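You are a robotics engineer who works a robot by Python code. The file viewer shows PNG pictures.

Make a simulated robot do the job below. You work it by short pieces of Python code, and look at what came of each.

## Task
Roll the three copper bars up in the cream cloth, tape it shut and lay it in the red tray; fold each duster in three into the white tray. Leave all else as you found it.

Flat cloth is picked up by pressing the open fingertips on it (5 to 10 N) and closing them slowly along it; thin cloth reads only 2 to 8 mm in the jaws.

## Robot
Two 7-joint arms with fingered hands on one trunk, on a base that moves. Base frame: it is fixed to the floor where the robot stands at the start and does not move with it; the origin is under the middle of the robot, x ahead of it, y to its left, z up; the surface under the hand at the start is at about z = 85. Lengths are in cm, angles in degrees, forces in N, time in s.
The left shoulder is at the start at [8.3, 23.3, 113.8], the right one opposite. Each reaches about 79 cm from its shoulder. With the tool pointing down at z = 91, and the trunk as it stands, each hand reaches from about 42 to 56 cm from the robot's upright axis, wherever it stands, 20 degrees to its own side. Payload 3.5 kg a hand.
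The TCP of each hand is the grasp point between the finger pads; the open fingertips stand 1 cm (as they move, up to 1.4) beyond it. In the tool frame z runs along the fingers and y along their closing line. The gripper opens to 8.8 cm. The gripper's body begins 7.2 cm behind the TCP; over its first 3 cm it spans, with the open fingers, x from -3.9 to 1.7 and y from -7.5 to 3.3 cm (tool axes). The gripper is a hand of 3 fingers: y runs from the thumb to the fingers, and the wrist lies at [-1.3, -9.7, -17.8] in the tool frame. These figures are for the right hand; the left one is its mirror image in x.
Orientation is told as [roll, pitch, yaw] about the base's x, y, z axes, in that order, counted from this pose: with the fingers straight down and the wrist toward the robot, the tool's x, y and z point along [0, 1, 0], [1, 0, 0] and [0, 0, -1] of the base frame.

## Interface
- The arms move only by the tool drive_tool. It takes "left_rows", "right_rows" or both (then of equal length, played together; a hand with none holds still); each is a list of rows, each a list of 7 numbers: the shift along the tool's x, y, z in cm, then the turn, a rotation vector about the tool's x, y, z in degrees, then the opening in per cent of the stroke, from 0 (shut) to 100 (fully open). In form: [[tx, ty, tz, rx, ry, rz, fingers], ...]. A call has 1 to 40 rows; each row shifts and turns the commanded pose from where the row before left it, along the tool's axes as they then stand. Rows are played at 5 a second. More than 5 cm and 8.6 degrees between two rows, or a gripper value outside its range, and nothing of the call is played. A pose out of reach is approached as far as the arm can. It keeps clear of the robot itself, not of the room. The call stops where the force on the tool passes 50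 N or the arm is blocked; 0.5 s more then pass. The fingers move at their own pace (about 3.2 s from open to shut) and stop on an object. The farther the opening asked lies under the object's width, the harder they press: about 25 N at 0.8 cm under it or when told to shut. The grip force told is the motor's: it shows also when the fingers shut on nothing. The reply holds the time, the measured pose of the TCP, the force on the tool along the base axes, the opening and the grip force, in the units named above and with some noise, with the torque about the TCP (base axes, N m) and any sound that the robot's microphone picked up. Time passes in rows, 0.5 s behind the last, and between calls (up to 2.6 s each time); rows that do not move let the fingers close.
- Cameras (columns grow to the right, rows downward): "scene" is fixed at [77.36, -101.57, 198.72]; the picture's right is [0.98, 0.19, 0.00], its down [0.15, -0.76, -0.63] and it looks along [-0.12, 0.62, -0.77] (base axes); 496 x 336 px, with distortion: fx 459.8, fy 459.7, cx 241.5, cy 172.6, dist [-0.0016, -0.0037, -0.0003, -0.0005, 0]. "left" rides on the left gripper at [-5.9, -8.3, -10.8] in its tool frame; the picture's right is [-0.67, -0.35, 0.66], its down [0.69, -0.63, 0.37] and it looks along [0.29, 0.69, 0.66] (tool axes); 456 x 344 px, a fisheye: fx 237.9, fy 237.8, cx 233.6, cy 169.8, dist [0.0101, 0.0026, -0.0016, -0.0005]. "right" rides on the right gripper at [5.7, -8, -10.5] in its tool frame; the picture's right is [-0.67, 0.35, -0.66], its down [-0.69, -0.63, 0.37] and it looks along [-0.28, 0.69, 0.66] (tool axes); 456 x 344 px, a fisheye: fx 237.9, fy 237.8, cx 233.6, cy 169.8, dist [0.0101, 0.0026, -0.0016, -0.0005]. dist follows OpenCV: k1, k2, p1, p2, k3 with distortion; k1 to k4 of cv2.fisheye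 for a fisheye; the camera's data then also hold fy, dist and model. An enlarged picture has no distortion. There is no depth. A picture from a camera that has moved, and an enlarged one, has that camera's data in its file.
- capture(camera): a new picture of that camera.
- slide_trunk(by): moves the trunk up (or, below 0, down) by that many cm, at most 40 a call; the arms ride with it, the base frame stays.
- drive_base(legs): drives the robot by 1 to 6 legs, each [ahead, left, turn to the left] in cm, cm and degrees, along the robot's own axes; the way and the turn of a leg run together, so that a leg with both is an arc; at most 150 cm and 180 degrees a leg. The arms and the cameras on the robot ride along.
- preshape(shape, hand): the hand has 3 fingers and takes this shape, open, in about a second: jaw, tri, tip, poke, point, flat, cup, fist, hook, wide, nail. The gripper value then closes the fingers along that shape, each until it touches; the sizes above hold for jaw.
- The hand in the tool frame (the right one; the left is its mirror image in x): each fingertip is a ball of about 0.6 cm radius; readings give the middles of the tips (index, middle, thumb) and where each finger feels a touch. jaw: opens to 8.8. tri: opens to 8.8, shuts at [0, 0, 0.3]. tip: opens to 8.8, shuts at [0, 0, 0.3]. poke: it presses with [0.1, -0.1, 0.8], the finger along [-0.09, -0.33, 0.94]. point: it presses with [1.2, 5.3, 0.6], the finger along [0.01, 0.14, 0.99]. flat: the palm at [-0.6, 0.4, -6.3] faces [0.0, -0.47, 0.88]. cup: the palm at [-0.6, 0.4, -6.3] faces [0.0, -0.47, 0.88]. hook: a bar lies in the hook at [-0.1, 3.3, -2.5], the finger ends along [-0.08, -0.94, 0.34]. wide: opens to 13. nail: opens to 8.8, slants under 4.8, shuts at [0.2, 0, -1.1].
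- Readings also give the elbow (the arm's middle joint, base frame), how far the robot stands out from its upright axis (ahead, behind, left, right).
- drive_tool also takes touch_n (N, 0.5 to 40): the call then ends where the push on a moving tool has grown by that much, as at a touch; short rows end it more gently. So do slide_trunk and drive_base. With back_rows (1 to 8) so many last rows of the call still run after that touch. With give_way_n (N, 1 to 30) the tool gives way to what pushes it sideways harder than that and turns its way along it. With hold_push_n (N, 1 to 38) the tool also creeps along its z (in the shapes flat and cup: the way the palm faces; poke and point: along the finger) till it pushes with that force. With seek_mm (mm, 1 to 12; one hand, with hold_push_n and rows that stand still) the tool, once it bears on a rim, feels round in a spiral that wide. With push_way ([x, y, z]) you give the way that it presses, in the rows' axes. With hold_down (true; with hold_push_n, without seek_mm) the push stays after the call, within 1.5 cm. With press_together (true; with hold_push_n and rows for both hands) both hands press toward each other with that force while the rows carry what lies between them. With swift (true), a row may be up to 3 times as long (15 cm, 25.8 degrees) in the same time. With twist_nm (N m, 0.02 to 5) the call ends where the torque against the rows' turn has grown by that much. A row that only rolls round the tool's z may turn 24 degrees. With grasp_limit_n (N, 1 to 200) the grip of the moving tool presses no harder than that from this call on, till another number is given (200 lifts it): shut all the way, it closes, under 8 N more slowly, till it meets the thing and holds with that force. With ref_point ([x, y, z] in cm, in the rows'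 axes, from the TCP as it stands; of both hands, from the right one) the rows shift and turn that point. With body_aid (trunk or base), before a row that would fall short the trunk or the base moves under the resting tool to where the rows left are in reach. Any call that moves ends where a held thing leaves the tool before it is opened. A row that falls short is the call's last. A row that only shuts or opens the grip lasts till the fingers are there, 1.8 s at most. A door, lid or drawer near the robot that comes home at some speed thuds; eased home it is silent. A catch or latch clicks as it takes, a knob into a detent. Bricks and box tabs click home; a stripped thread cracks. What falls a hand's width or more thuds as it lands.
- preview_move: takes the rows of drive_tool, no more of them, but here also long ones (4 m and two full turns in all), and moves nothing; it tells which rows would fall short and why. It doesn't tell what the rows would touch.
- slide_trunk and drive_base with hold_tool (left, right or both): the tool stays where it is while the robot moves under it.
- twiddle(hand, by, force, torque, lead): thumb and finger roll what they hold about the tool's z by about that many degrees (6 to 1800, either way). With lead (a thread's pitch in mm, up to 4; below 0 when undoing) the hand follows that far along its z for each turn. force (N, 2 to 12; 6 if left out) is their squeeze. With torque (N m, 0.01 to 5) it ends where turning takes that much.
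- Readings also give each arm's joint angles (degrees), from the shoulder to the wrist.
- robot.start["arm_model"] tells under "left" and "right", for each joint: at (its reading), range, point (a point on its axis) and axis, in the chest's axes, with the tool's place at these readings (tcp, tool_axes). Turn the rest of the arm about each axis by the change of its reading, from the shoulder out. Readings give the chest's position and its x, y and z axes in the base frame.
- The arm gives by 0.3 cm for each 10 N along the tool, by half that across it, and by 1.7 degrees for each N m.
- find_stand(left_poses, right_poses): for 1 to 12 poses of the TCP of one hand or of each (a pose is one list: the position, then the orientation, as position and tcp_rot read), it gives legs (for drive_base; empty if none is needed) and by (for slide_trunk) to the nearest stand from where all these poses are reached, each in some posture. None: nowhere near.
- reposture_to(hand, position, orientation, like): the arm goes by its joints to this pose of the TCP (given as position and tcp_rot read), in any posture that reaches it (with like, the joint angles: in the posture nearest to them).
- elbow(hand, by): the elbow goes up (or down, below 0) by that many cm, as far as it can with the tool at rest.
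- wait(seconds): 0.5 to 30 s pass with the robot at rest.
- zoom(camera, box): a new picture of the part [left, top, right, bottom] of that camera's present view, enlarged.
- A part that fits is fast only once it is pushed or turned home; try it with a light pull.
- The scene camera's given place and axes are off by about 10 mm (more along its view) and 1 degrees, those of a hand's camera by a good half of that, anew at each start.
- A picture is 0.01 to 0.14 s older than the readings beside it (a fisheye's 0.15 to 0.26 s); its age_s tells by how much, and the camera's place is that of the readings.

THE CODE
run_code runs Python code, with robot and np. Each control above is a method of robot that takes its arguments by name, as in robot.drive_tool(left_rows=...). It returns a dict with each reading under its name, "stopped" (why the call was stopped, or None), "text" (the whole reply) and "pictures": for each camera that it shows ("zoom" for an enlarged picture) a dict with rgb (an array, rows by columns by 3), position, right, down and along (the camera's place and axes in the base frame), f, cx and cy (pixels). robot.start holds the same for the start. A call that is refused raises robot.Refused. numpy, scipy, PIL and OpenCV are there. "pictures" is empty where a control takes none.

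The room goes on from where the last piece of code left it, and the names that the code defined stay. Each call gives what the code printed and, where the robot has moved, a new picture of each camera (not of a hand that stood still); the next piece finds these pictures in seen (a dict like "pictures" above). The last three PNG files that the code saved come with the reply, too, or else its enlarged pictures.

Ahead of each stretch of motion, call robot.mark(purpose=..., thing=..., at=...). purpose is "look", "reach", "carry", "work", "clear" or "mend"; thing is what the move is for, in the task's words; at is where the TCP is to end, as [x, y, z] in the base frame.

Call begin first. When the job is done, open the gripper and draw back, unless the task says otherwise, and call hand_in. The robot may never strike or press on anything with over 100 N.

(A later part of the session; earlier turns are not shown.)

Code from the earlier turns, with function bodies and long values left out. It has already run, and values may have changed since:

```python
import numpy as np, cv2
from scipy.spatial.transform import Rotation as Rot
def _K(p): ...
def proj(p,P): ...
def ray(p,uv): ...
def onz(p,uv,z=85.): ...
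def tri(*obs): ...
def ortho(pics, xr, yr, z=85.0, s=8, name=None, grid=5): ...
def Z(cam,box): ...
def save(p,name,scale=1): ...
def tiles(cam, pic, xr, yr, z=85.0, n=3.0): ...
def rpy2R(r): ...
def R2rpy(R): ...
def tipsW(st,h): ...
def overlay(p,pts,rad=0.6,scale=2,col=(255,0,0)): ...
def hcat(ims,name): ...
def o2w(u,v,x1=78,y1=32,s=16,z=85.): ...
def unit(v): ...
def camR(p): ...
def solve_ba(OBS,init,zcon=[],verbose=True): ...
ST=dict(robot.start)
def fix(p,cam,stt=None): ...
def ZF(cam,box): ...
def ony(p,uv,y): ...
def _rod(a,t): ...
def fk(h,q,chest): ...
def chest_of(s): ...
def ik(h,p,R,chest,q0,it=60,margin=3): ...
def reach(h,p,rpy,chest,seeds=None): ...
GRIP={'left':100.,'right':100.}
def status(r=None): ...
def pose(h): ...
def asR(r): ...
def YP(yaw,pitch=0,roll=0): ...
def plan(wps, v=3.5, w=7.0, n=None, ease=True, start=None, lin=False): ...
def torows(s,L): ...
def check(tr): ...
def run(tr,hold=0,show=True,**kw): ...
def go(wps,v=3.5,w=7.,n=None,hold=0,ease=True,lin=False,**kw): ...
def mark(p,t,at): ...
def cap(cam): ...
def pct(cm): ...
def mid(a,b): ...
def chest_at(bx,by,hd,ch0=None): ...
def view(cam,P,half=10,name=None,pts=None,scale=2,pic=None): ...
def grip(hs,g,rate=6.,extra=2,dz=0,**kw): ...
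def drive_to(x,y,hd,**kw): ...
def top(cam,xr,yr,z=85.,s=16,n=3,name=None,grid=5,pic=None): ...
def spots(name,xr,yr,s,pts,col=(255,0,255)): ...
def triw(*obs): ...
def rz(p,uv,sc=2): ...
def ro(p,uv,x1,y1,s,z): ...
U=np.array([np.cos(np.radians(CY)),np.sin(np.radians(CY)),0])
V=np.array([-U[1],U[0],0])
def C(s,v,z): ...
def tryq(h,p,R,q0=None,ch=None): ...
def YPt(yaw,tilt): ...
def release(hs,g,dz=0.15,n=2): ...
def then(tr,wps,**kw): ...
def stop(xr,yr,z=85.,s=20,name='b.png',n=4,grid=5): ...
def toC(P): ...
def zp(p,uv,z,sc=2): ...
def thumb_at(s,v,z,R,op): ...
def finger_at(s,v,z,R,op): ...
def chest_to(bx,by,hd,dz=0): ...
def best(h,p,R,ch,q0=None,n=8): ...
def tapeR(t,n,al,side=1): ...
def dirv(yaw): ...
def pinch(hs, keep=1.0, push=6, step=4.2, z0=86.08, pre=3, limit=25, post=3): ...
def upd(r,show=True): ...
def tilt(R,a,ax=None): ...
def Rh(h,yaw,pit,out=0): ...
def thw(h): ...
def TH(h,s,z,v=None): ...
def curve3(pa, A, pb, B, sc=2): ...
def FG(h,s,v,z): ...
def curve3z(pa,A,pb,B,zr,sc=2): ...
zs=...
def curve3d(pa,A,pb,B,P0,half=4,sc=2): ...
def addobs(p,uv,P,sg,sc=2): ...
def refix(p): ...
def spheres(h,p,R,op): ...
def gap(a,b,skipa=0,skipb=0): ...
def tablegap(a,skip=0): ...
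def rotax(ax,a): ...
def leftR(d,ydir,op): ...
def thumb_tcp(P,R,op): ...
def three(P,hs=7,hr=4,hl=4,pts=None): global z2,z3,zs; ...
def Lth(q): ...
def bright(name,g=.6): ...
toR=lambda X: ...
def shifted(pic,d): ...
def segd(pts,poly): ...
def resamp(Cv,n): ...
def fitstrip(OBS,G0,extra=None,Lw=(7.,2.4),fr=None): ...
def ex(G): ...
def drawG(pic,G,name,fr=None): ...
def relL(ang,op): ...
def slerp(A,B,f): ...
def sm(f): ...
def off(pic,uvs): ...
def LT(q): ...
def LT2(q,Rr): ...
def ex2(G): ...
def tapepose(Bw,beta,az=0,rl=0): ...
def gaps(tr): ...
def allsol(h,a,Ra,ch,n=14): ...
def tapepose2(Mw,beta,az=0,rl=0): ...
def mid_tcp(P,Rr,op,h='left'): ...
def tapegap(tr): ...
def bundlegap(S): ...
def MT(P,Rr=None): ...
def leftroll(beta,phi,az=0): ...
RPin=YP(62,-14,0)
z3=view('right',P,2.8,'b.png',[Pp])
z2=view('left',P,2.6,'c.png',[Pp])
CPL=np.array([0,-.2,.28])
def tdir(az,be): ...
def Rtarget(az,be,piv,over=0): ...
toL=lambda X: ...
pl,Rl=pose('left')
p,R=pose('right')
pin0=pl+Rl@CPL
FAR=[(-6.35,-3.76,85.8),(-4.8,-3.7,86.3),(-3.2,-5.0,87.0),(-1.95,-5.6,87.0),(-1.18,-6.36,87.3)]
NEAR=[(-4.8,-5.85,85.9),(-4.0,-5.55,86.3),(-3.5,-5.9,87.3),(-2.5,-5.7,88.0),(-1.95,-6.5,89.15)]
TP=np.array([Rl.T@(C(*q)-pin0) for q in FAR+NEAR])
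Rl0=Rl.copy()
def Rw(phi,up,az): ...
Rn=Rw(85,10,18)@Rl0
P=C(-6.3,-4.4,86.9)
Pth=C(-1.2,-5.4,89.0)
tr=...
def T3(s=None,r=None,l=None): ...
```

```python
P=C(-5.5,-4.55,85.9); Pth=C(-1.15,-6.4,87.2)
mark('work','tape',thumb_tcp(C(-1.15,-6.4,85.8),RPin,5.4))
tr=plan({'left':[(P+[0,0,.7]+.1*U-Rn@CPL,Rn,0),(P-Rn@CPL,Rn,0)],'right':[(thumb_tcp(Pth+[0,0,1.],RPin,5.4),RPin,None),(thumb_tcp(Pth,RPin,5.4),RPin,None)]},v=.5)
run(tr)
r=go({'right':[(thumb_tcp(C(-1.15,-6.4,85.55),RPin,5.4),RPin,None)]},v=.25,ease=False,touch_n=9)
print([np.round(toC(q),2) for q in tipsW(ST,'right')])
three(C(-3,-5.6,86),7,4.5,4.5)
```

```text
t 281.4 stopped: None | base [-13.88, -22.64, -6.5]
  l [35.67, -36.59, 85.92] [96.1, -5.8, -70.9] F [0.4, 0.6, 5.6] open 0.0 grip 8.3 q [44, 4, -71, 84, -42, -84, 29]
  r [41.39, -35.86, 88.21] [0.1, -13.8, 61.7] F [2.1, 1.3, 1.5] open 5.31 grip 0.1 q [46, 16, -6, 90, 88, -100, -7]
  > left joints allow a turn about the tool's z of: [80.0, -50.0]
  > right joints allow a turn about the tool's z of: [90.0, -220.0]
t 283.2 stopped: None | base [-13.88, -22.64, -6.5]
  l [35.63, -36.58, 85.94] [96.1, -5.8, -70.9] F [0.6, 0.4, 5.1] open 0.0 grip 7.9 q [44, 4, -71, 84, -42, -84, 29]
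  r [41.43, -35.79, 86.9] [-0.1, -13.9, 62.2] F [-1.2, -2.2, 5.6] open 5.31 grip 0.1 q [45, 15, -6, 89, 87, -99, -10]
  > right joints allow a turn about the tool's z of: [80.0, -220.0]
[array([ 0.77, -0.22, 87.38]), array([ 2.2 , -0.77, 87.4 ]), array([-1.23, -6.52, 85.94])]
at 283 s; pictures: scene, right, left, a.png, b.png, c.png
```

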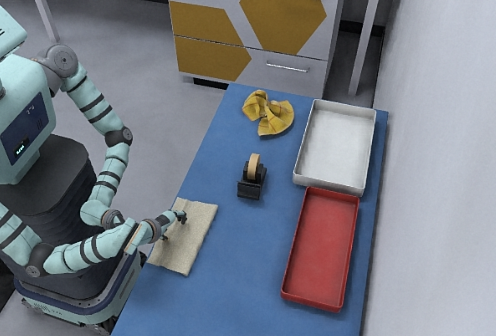

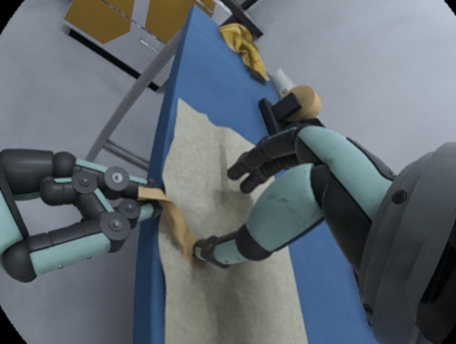

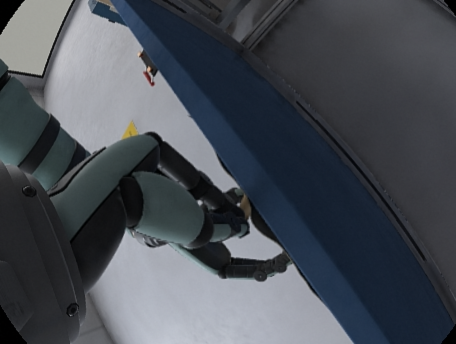

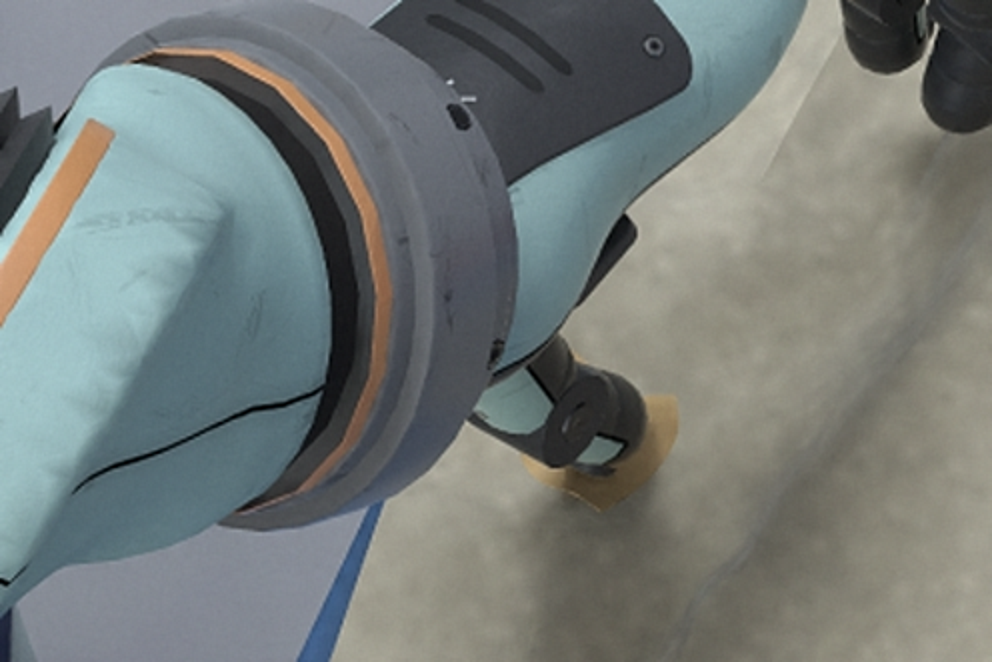

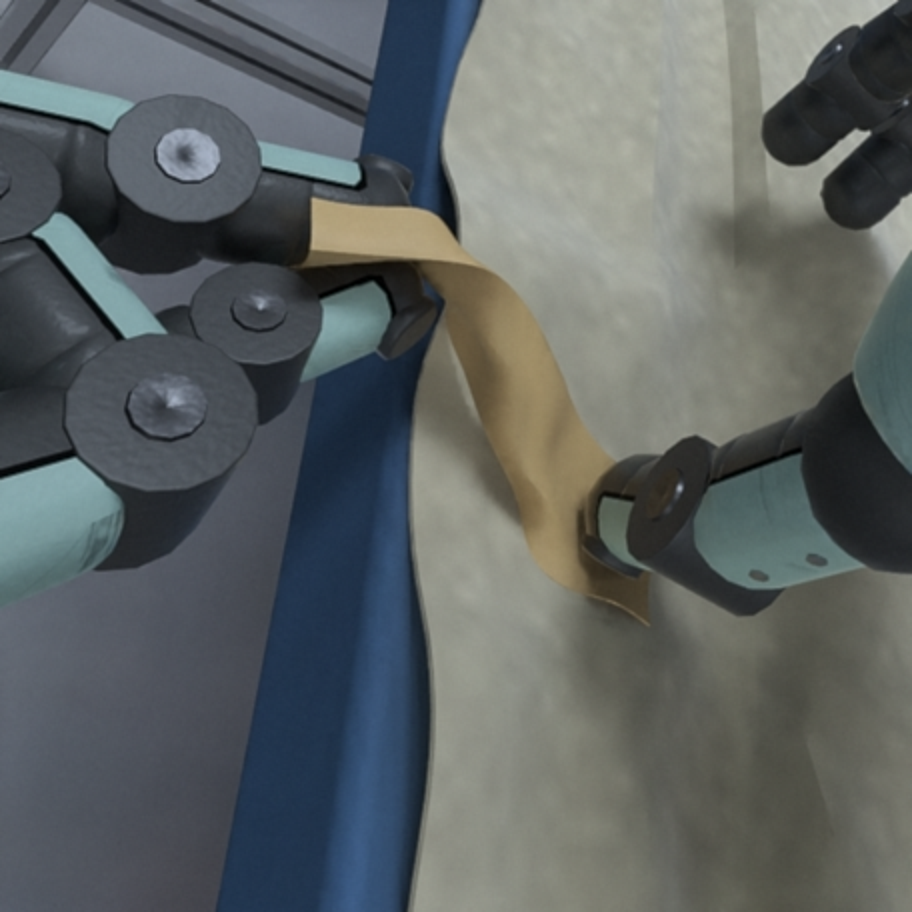

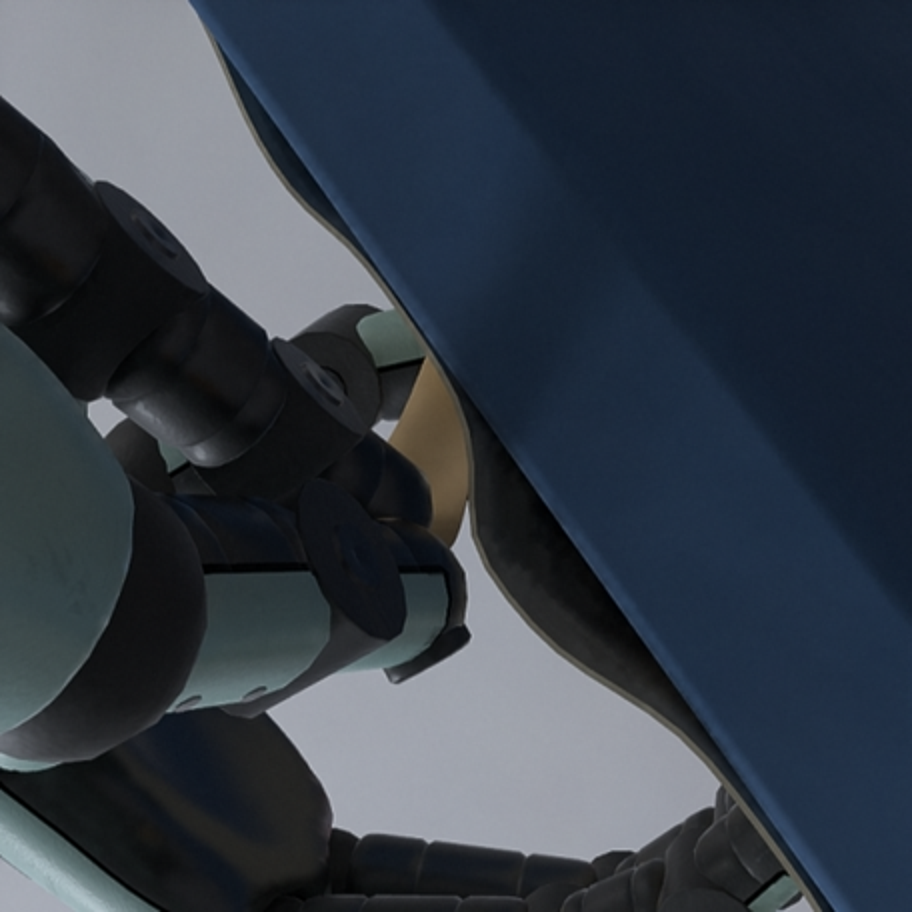

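```python
print([np.round(toC(zp(zs,uv,85.5)),2) for uv in [(602,511),(677,394)]])
p,R=pose('right')
Rn2=Rw(-8,-10,-10)@Rl0; P2=C(-5.9,-5.7,85.75); Rm=slerp(Rn,Rn2,.5); Pm=C(-5.65,-5.0,86.1)
mark('work','tape',P2-Rn2@CPL)
tr=plan({'left':[(Pm-Rm@CPL,Rm,0),(P2-Rn2@CPL,Rn2,0)],'right':[(p-[0,0,.2],R,None),(p-[0,0,.2],R,None)]},v=1,w=6.5)
t=check(tr); g=np.round(gaps(tr),1); print(g.min(0))
if 'every row' in t and g[:,0].min()>.8 and g[:,1].min()>.2:
    run(tr,hold=2)
    three(C(-3,-5.6,86),7,4.5,4.5)
```

```text
[array([-0.69, -7.59, 85.5 ]), array([-0.44, -5.55, 85.5 ])]
preview(17 rows): every row is in reach
left fingertips at the last pose, as now bent (base frame): [[35.5, -37.5, 86.2], [30.8, -35.0, 87.1], [35.3, -37.4, 85.3]]
right fingertips at the last pose, as now bent (base frame): [[42.5, -32.6, 86.9], [43.9, -33.3, 86.9], [39.9, -38.6, 85.4]]
[2.8 0.9 0. ]
t 287.9 stopped: None | base [-13.88, -22.64, -6.5]
  l [35.2, -37.32, 85.93] [-25.5, -71.2, 6.9] F [-2.4, 1.8, 3.6] open 0.0 grip 8.2 q [34, 4, -62, 83, -70, -74, 130]
  r [41.46, -35.76, 86.9] [-0.2, -13.6, 62.2] F [-1.4, 0.9, 11.3] open 5.49 grip 0.1 q [46, 15, -6, 88, 87, -99, -10]
  > right_touch: [-, -, [0.33, -3.84, 1.03]]
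  > left joints allow a turn about the tool's z of: [160.0, -20.0]
  > right joints allow a turn about the tool's z of: [90.0, -220.0]
at 288 s; pictures: scene, left, a.png, b.png, c.png
```

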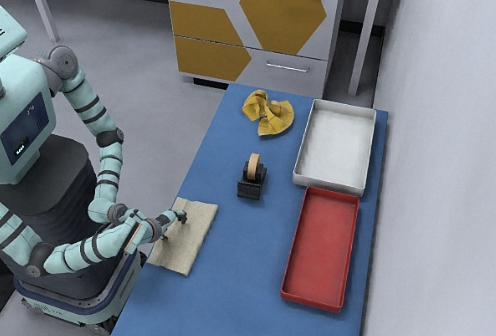

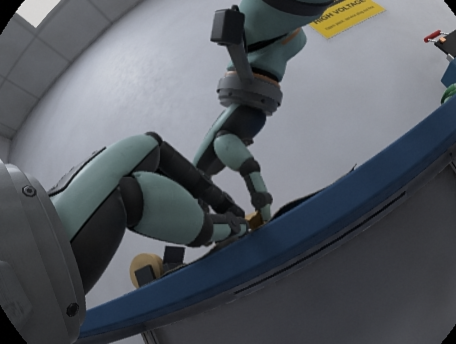

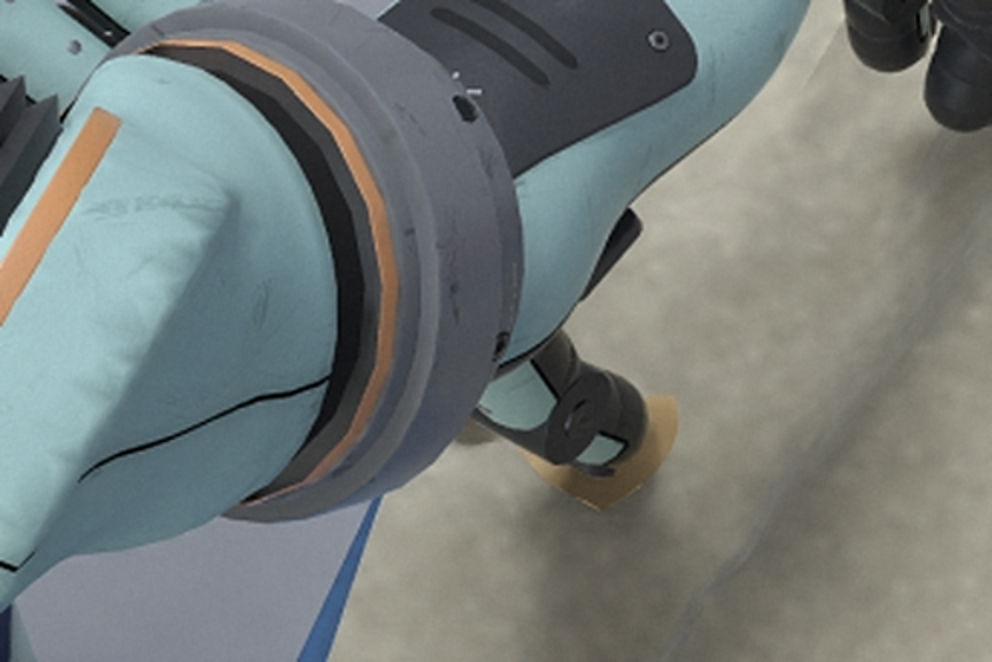

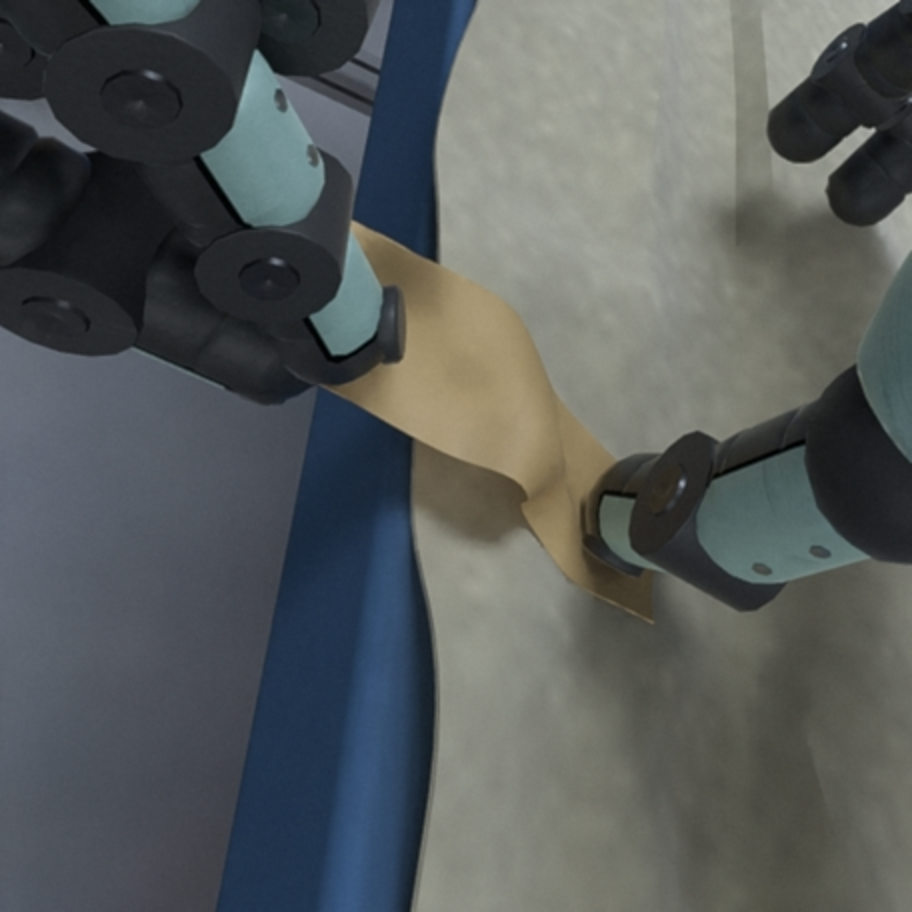

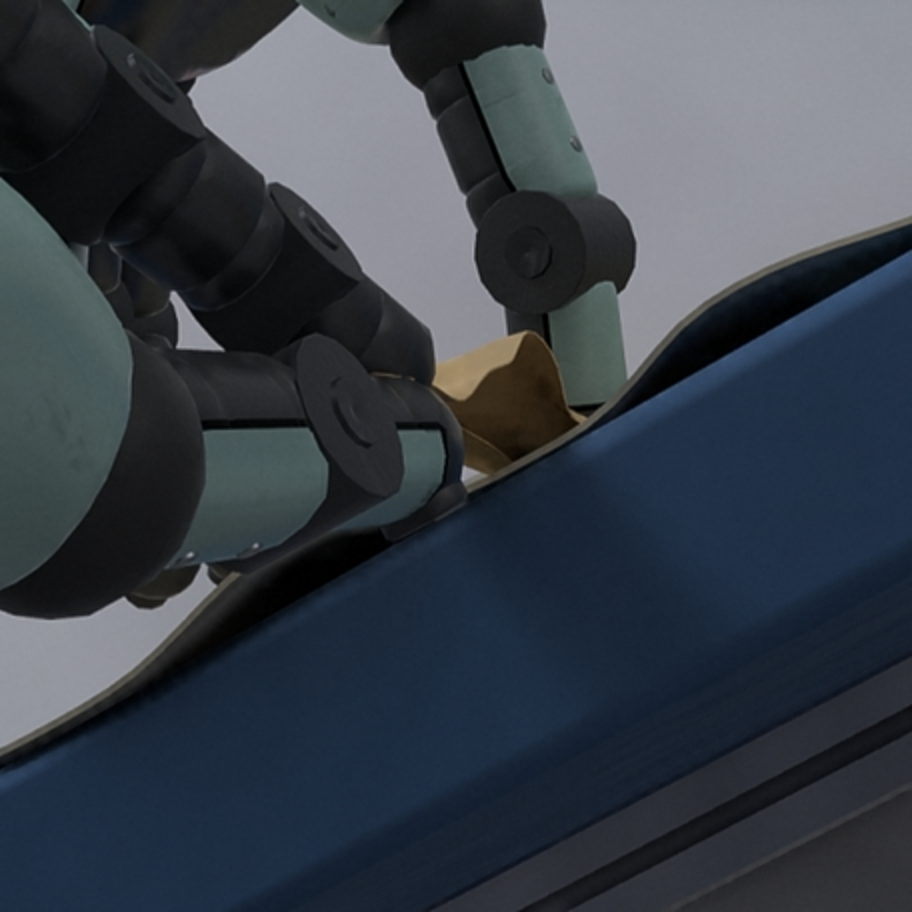

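```python
P2=C(-6.55,-5.25,85.55)
mark('work','tape',P2-Rn2@CPL)
go({'left':[(P2-Rn2@CPL,Rn2,0)]},v=.2,hold=2)
three(C(-3,-5.6,86),7,4.5,4.5)
```

```text
t 289.6 stopped: None | base [-13.87, -22.64, -6.5]
  l [34.74, -36.78, 85.81] [-26.8, -70.7, 8.0] F [3.2, 1.1, 2.0] open 0.0 grip 8.6 q [32, 5, -62, 85, -70, -74, 130]
  r [41.5, -35.78, 86.85] [-0.2, -13.6, 62.2] F [-2.1, 1.0, 10.9] open 5.45 grip 0.1 q [46, 15, -6, 89, 87, -99, -10]
  > right_touch: [-, -, [0.4, -3.76, 0.84]]
  > left joints allow a turn about the tool's z of: [160.0, -20.0]
at 290 s; pictures: scene, left, a.png, b.png, c.png
```

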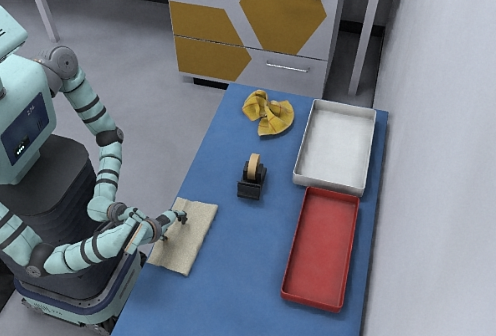

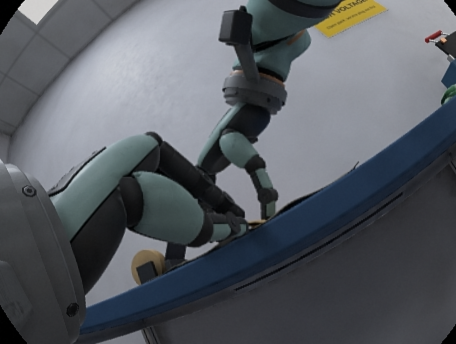

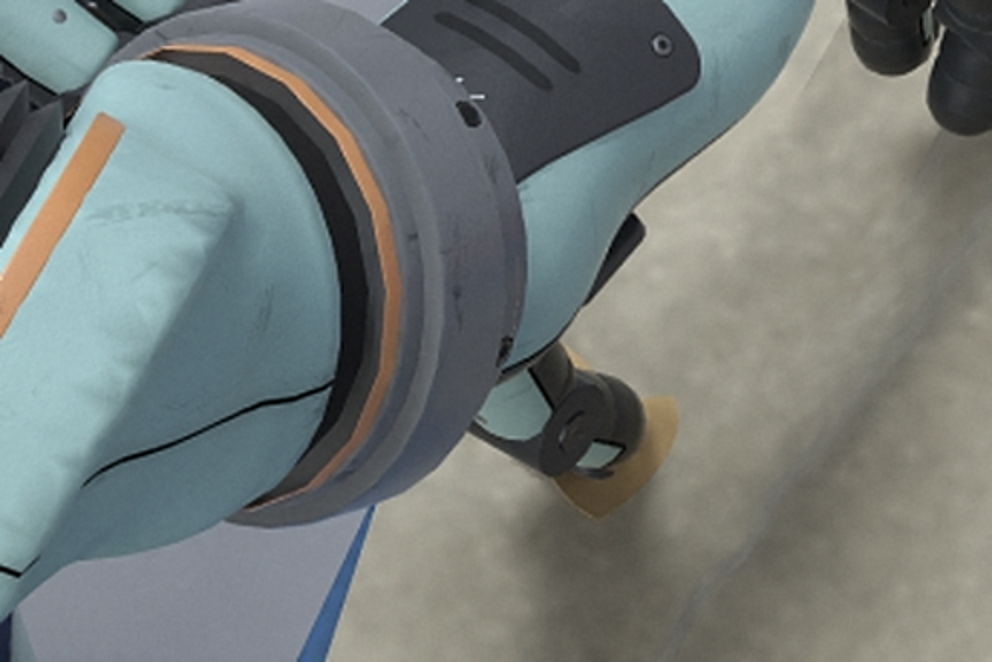

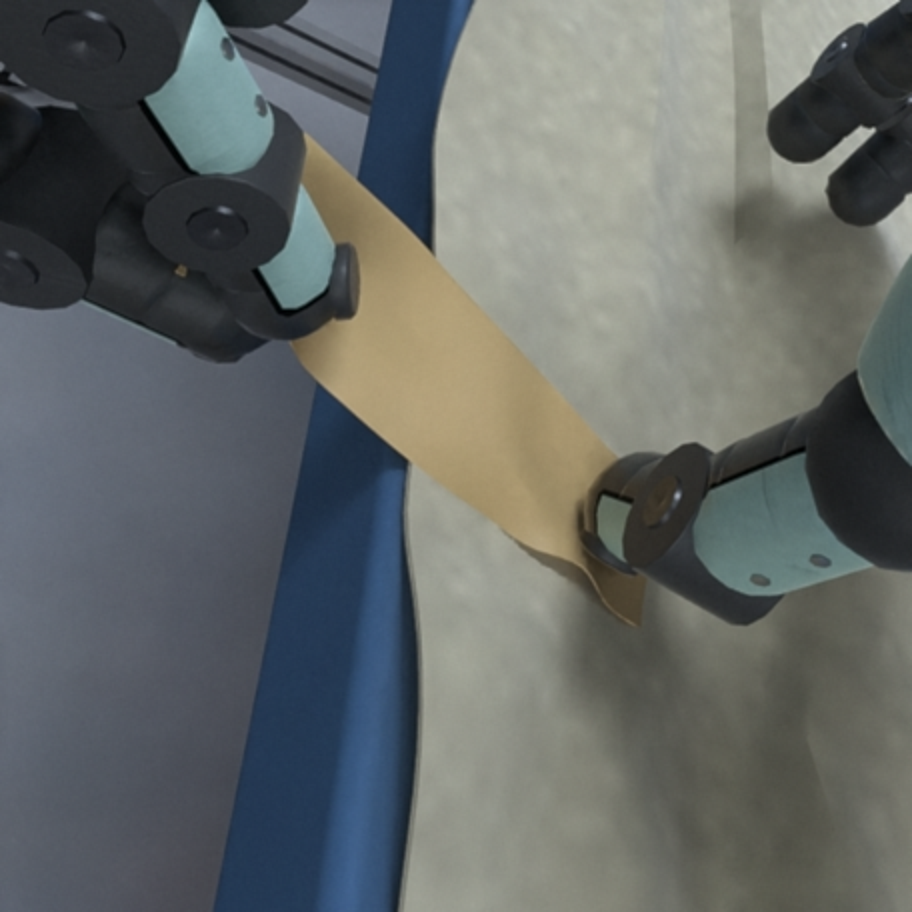

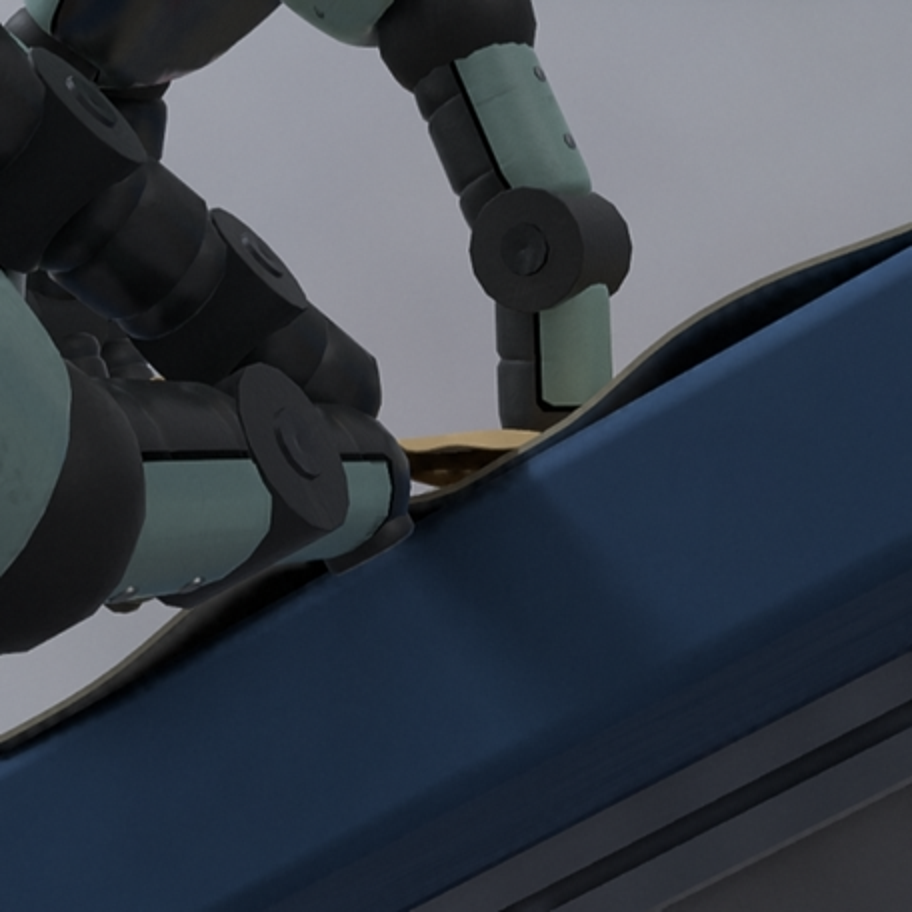

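```python
print([np.round(toC(zp(z3,uv,85.5)),2).tolist() for uv in [(318,383),(410,463),(500,527),(580,568),(637,626)]])
print([np.round(toC(zp(z3,uv,85.6)),2).tolist() for uv in [(305,135),(434,255),(520,350),(615,458)]])
print([np.round(toC(zp(z3,uv,85.3)),2).tolist() for uv in [(408,500),(420,700)]])
print([np.round(toC(zp(zs,uv,85.5)),2) for uv in [(600,518),(676,396)]])
print([np.round(toC(q),2) for q in tipsW(ST,'right')],[np.round(toC(q),2) for q in tipsW(ST,'left')])
```

```text
[[-5.22, -6.05, 85.5], [-4.04, -6.61, 85.5], [-2.85, -7.03, 85.5], [-1.72, -7.25, 85.5], [-0.86, -7.74, 85.5]]
[[-6.05, -3.2, 85.6], [-4.2, -4.06, 85.6], [-2.87, -4.88, 85.6], [-1.34, -5.85, 85.6]]
[[-3.89, -6.91, 85.3], [-3.44, -8.81, 85.3]]
[array([-0.67, -7.7 , 85.5 ]), array([-0.44, -5.58, 85.5 ])]
[array([ 0.84, -0.2 , 87.31]), array([ 2.27, -0.75, 87.33]), array([-1.12, -6.55, 85.87])] [array([-6.23, -5.2 , 86.01]), array([-11.1 ,  -3.34,  86.97]), array([-6.4 , -5.16, 85.25])]
at 290 s; pictures: none, as the robot has not moved
```

```python
def tap(h,d,lift=1.2,dz=0,hold=2):
    p,R=pose(h); d=np.array(d,float)
    L=[(p+[0,0,lift*.55],R,GRIP[h]),(p+d*.15+[0,0,lift],R,GRIP[h]),(p+d*.85+[0,0,lift],R,GRIP[h]),(p+d+[0,0,lift*.6],R,GRIP[h]),(p+d+[0,0,lift*.3],R,GRIP[h]),(p+d+[0,0,dz],R,GRIP[h])]
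    return run({h:L},hold=hold)
p,R=pose('right'); pl,Rl=pose('left')
print(gaps({'left':[(pl,Rl,0)],'right':[(p-2.1*U+1.2*V,R,GRIP['right'])]}))
mark('work','tape',p-1.15*U+.35*V)
tap('right',-1.15*U+.35*V)
print([np.round(toC(q),2) for q in tipsW(ST,'right')])
three(C(-3,-5.6,86),7,4.5,4.5)
```

```text
[(1.5, 1.8, 0.2)]
t 291.3 stopped: None | base [-13.88, -22.64, -6.5]
  l [34.59, -36.79, 85.85] [-26.8, -70.7, 8.1] F [-0.6, 0.2, 4.2] open 0.0 grip 7.5 q [32, 5, -62, 85, -70, -74, 130]
  r [40.28, -35.36, 86.85] [-0.2, -13.7, 62.2] F [-1.8, -1.4, 11.2] open 5.25 grip 0.1 q [44, 15, -6, 92, 87, -100, -8]
  > right_touch: [-, -, [0.28, -3.7, 0.87]]
  > right joints allow a turn about the tool's z of: [90.0, -220.0]
[array([-0.42,  0.1 , 87.32]), array([ 1.01, -0.46, 87.34]), array([-2.38, -6.1 , 85.89])]
at 291 s; pictures: scene, right, a.png, b.png, c.png
```

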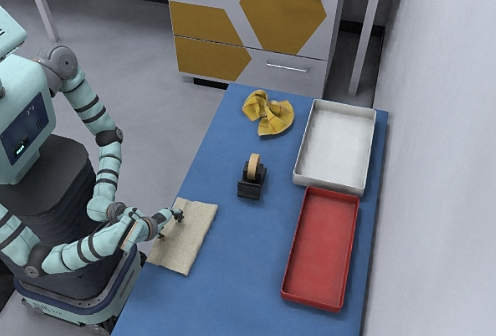

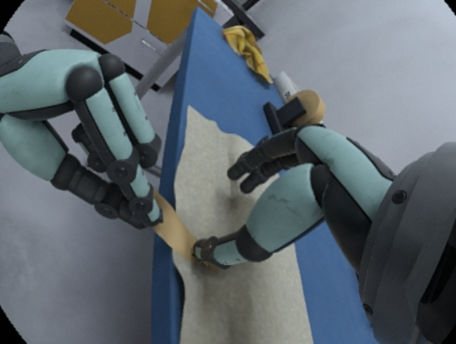

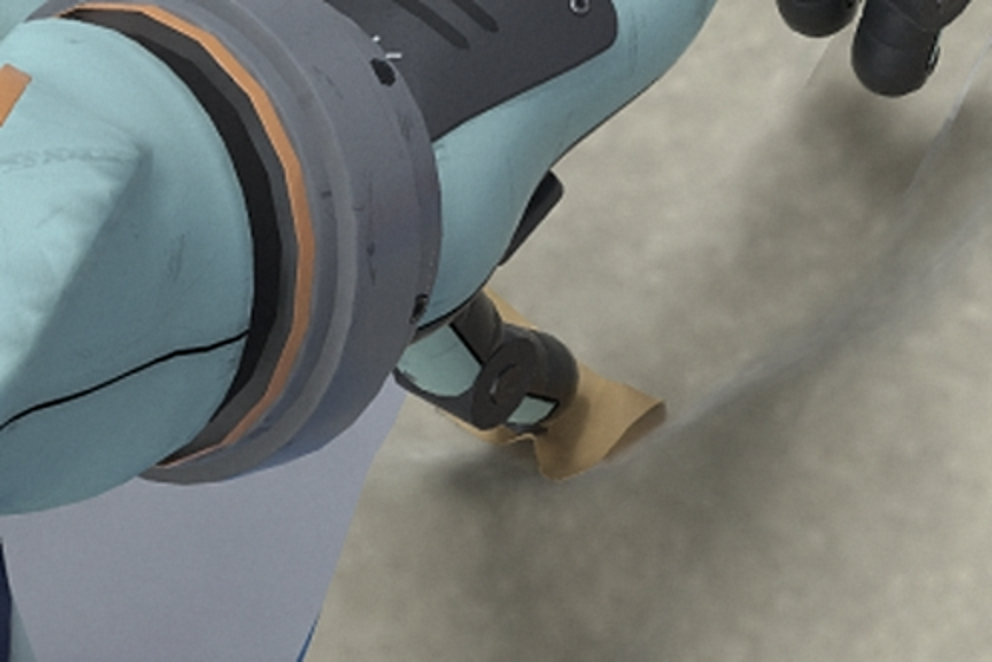

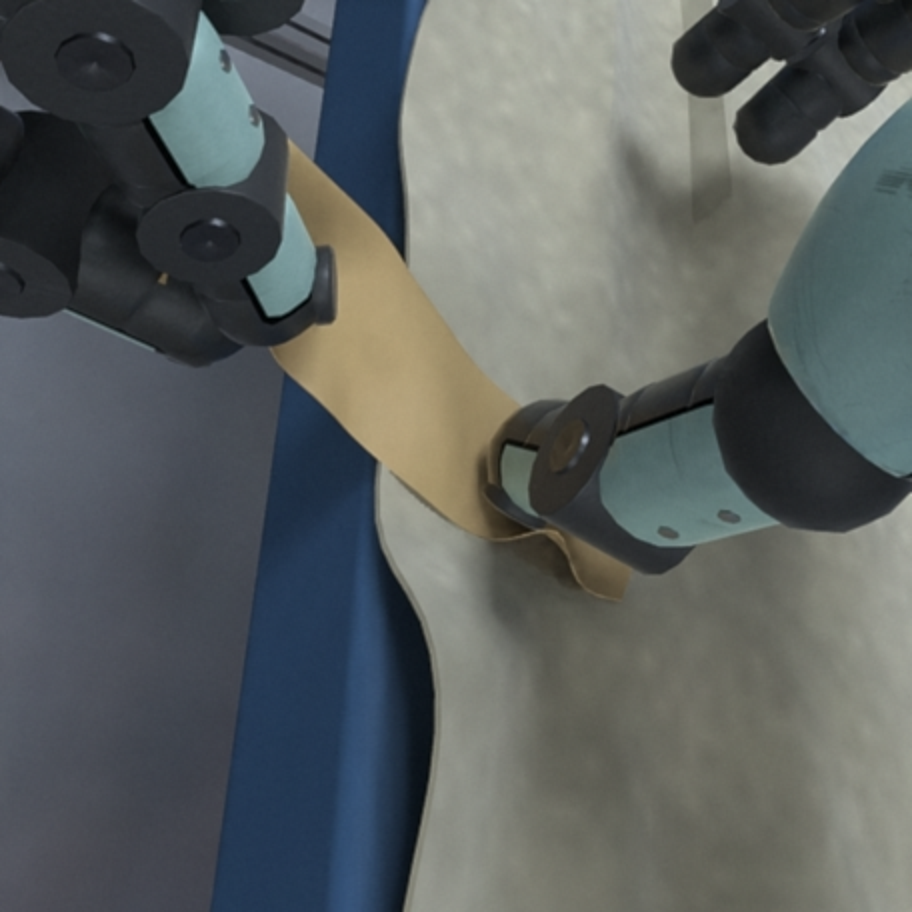

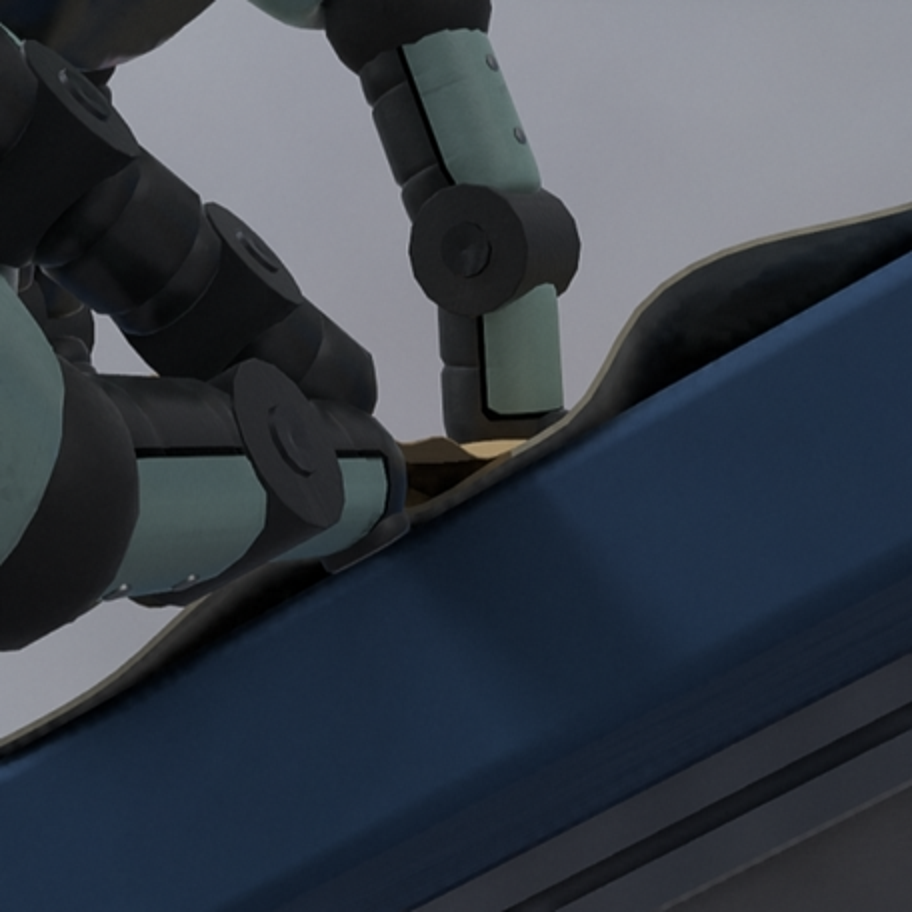

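```python
p,R=pose('right'); mark('work','tape',p-.8*U)
tap('right',-.75*U+.85*V,hold=1)
print([np.round(toC(q),2) for q in tipsW(ST,'right')])
tap('right',-.05*U-1.0*V,hold=1)
print([np.round(toC(q),2) for q in tipsW(ST,'right')])
three(C(-3,-5.6,86),7,4.5,4.5)
```

```text
t 293.2 stopped: None | base [-13.88, -22.64, -6.5]
  l [34.58, -36.78, 85.85] [-26.8, -70.7, 8.1] F [-1.8, -1.2, 2.5] open 0.0 grip 8.0 q [32, 5, -62, 85, -70, -74, 130]
  r [39.61, -34.49, 86.88] [-0.2, -13.6, 62.2] F [-1.1, -1.1, 11.6] open 5.32 grip 0.1 q [43, 14, -8, 94, 86, -100, -6]
  > right joints allow a turn about the tool's z of: [80.0, -230.0]
[array([-1.17,  0.89, 87.34]), array([ 0.26,  0.34, 87.36]), array([-3.17, -5.42, 85.84])]
t 294.7 stopped: None | base [-13.88, -22.64, -6.5]
  l [34.57, -36.79, 85.86] [-26.8, -70.7, 8.1] F [0.6, 1.0, 0.4] open 0.0 grip 8.4 q [32, 5, -62, 85, -70, -74, 130]
  r [39.43, -35.43, 86.85] [-0.1, -13.8, 62.2] F [-1.1, -2.7, 8.2] open 5.25 grip 0.0 q [42, 15, -7, 94, 87, -100, -7]
  > right_touch: [-, -, [0.29, -3.64, 0.86]]
  > right joints allow a turn about the tool's z of: [80.0, -230.0]
[array([-1.26, -0.06, 87.33]), array([ 0.17, -0.61, 87.34]), array([-3.26, -6.37, 85.8 ])]
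at 295 s; pictures: scene, right, a.png, b.png, c.png
```

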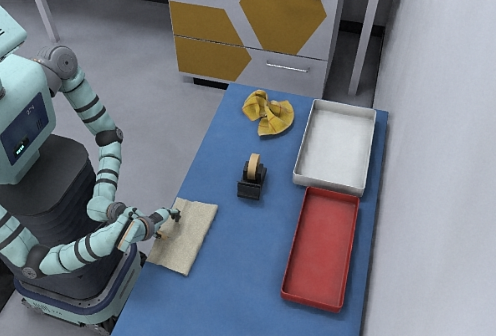

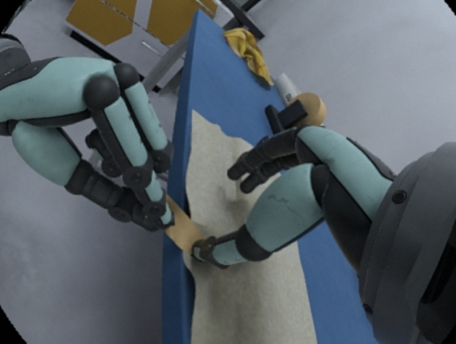

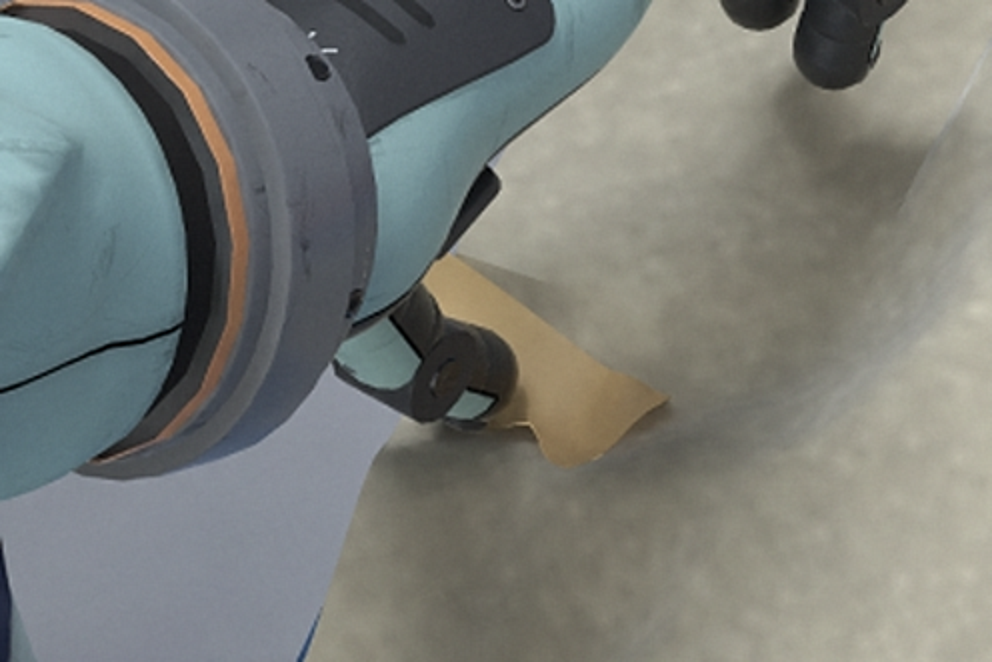

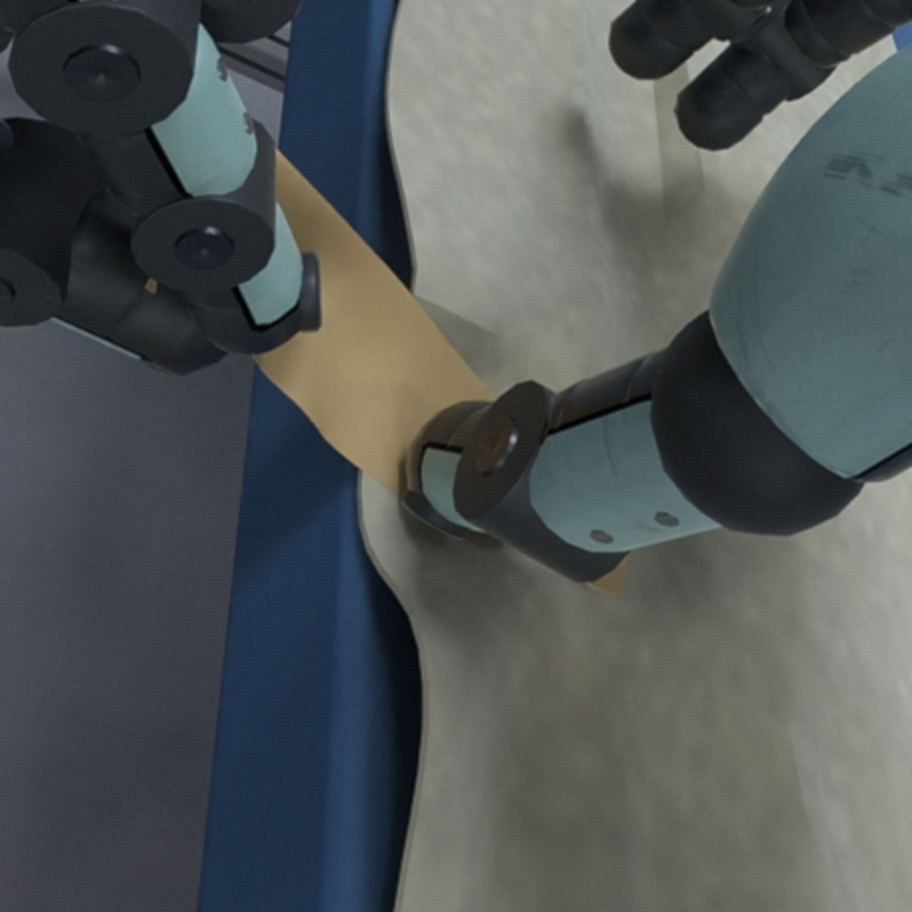

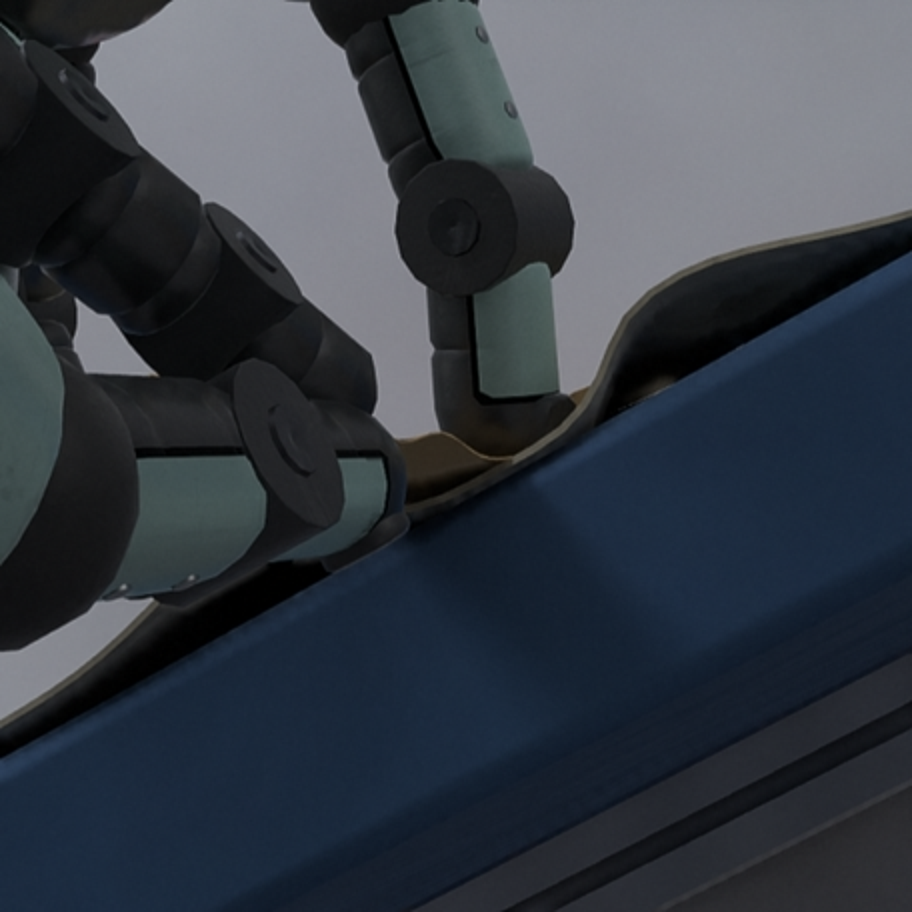

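```python
pl,Rl=pose('left'); d=unit(C(-6.3,-4.9,85.5)-C(-3.3,-6.0,85.6))
mark('clear','tape',pl+Rl[:,1]*.8+d*3)
L=[(pl+Rl[:,1]*o/2*.9,Rl,pct(o)) for o in (.45,.9,1.35,1.8,1.8)]
L+=[(L[-1][0]+d*x,Rl,pct(1.8)) for x in np.arange(.2,1.3,.2)]
run({'left':L},hold=1)
print([np.round(toC(q),2) for q in tipsW(ST,'left')])
three(C(-4.5,-5.2,85.6),7,4.5,4.5)
```

```text
t 297.4 stopped: None | base [-13.88, -22.64, -6.5]
  l [33.65, -36.2, 86.56] [-26.9, -70.7, 8.2] F [-2.1, 1.6, 2.8] open 1.88 grip 0.1 q [31, 6, -62, 89, -69, -74, 127]
  r [39.49, -35.42, 86.88] [-0.1, -13.6, 62.1] F [-1.2, 0.1, 10.0] open 5.42 grip 0.0 q [43, 15, -7, 94, 87, -100, -7]
  > right_touch: [-, -, [0.28, -3.86, 0.98]]
  > left joints allow a turn about the tool's z of: [170.0, -20.0]
[array([-7.02, -4.66, 87.74]), array([-11.31,  -3.01,  87.34]), array([-8.  , -4.83, 84.97])]
at 297 s; pictures: scene, left, a.png, b.png, c.png
```

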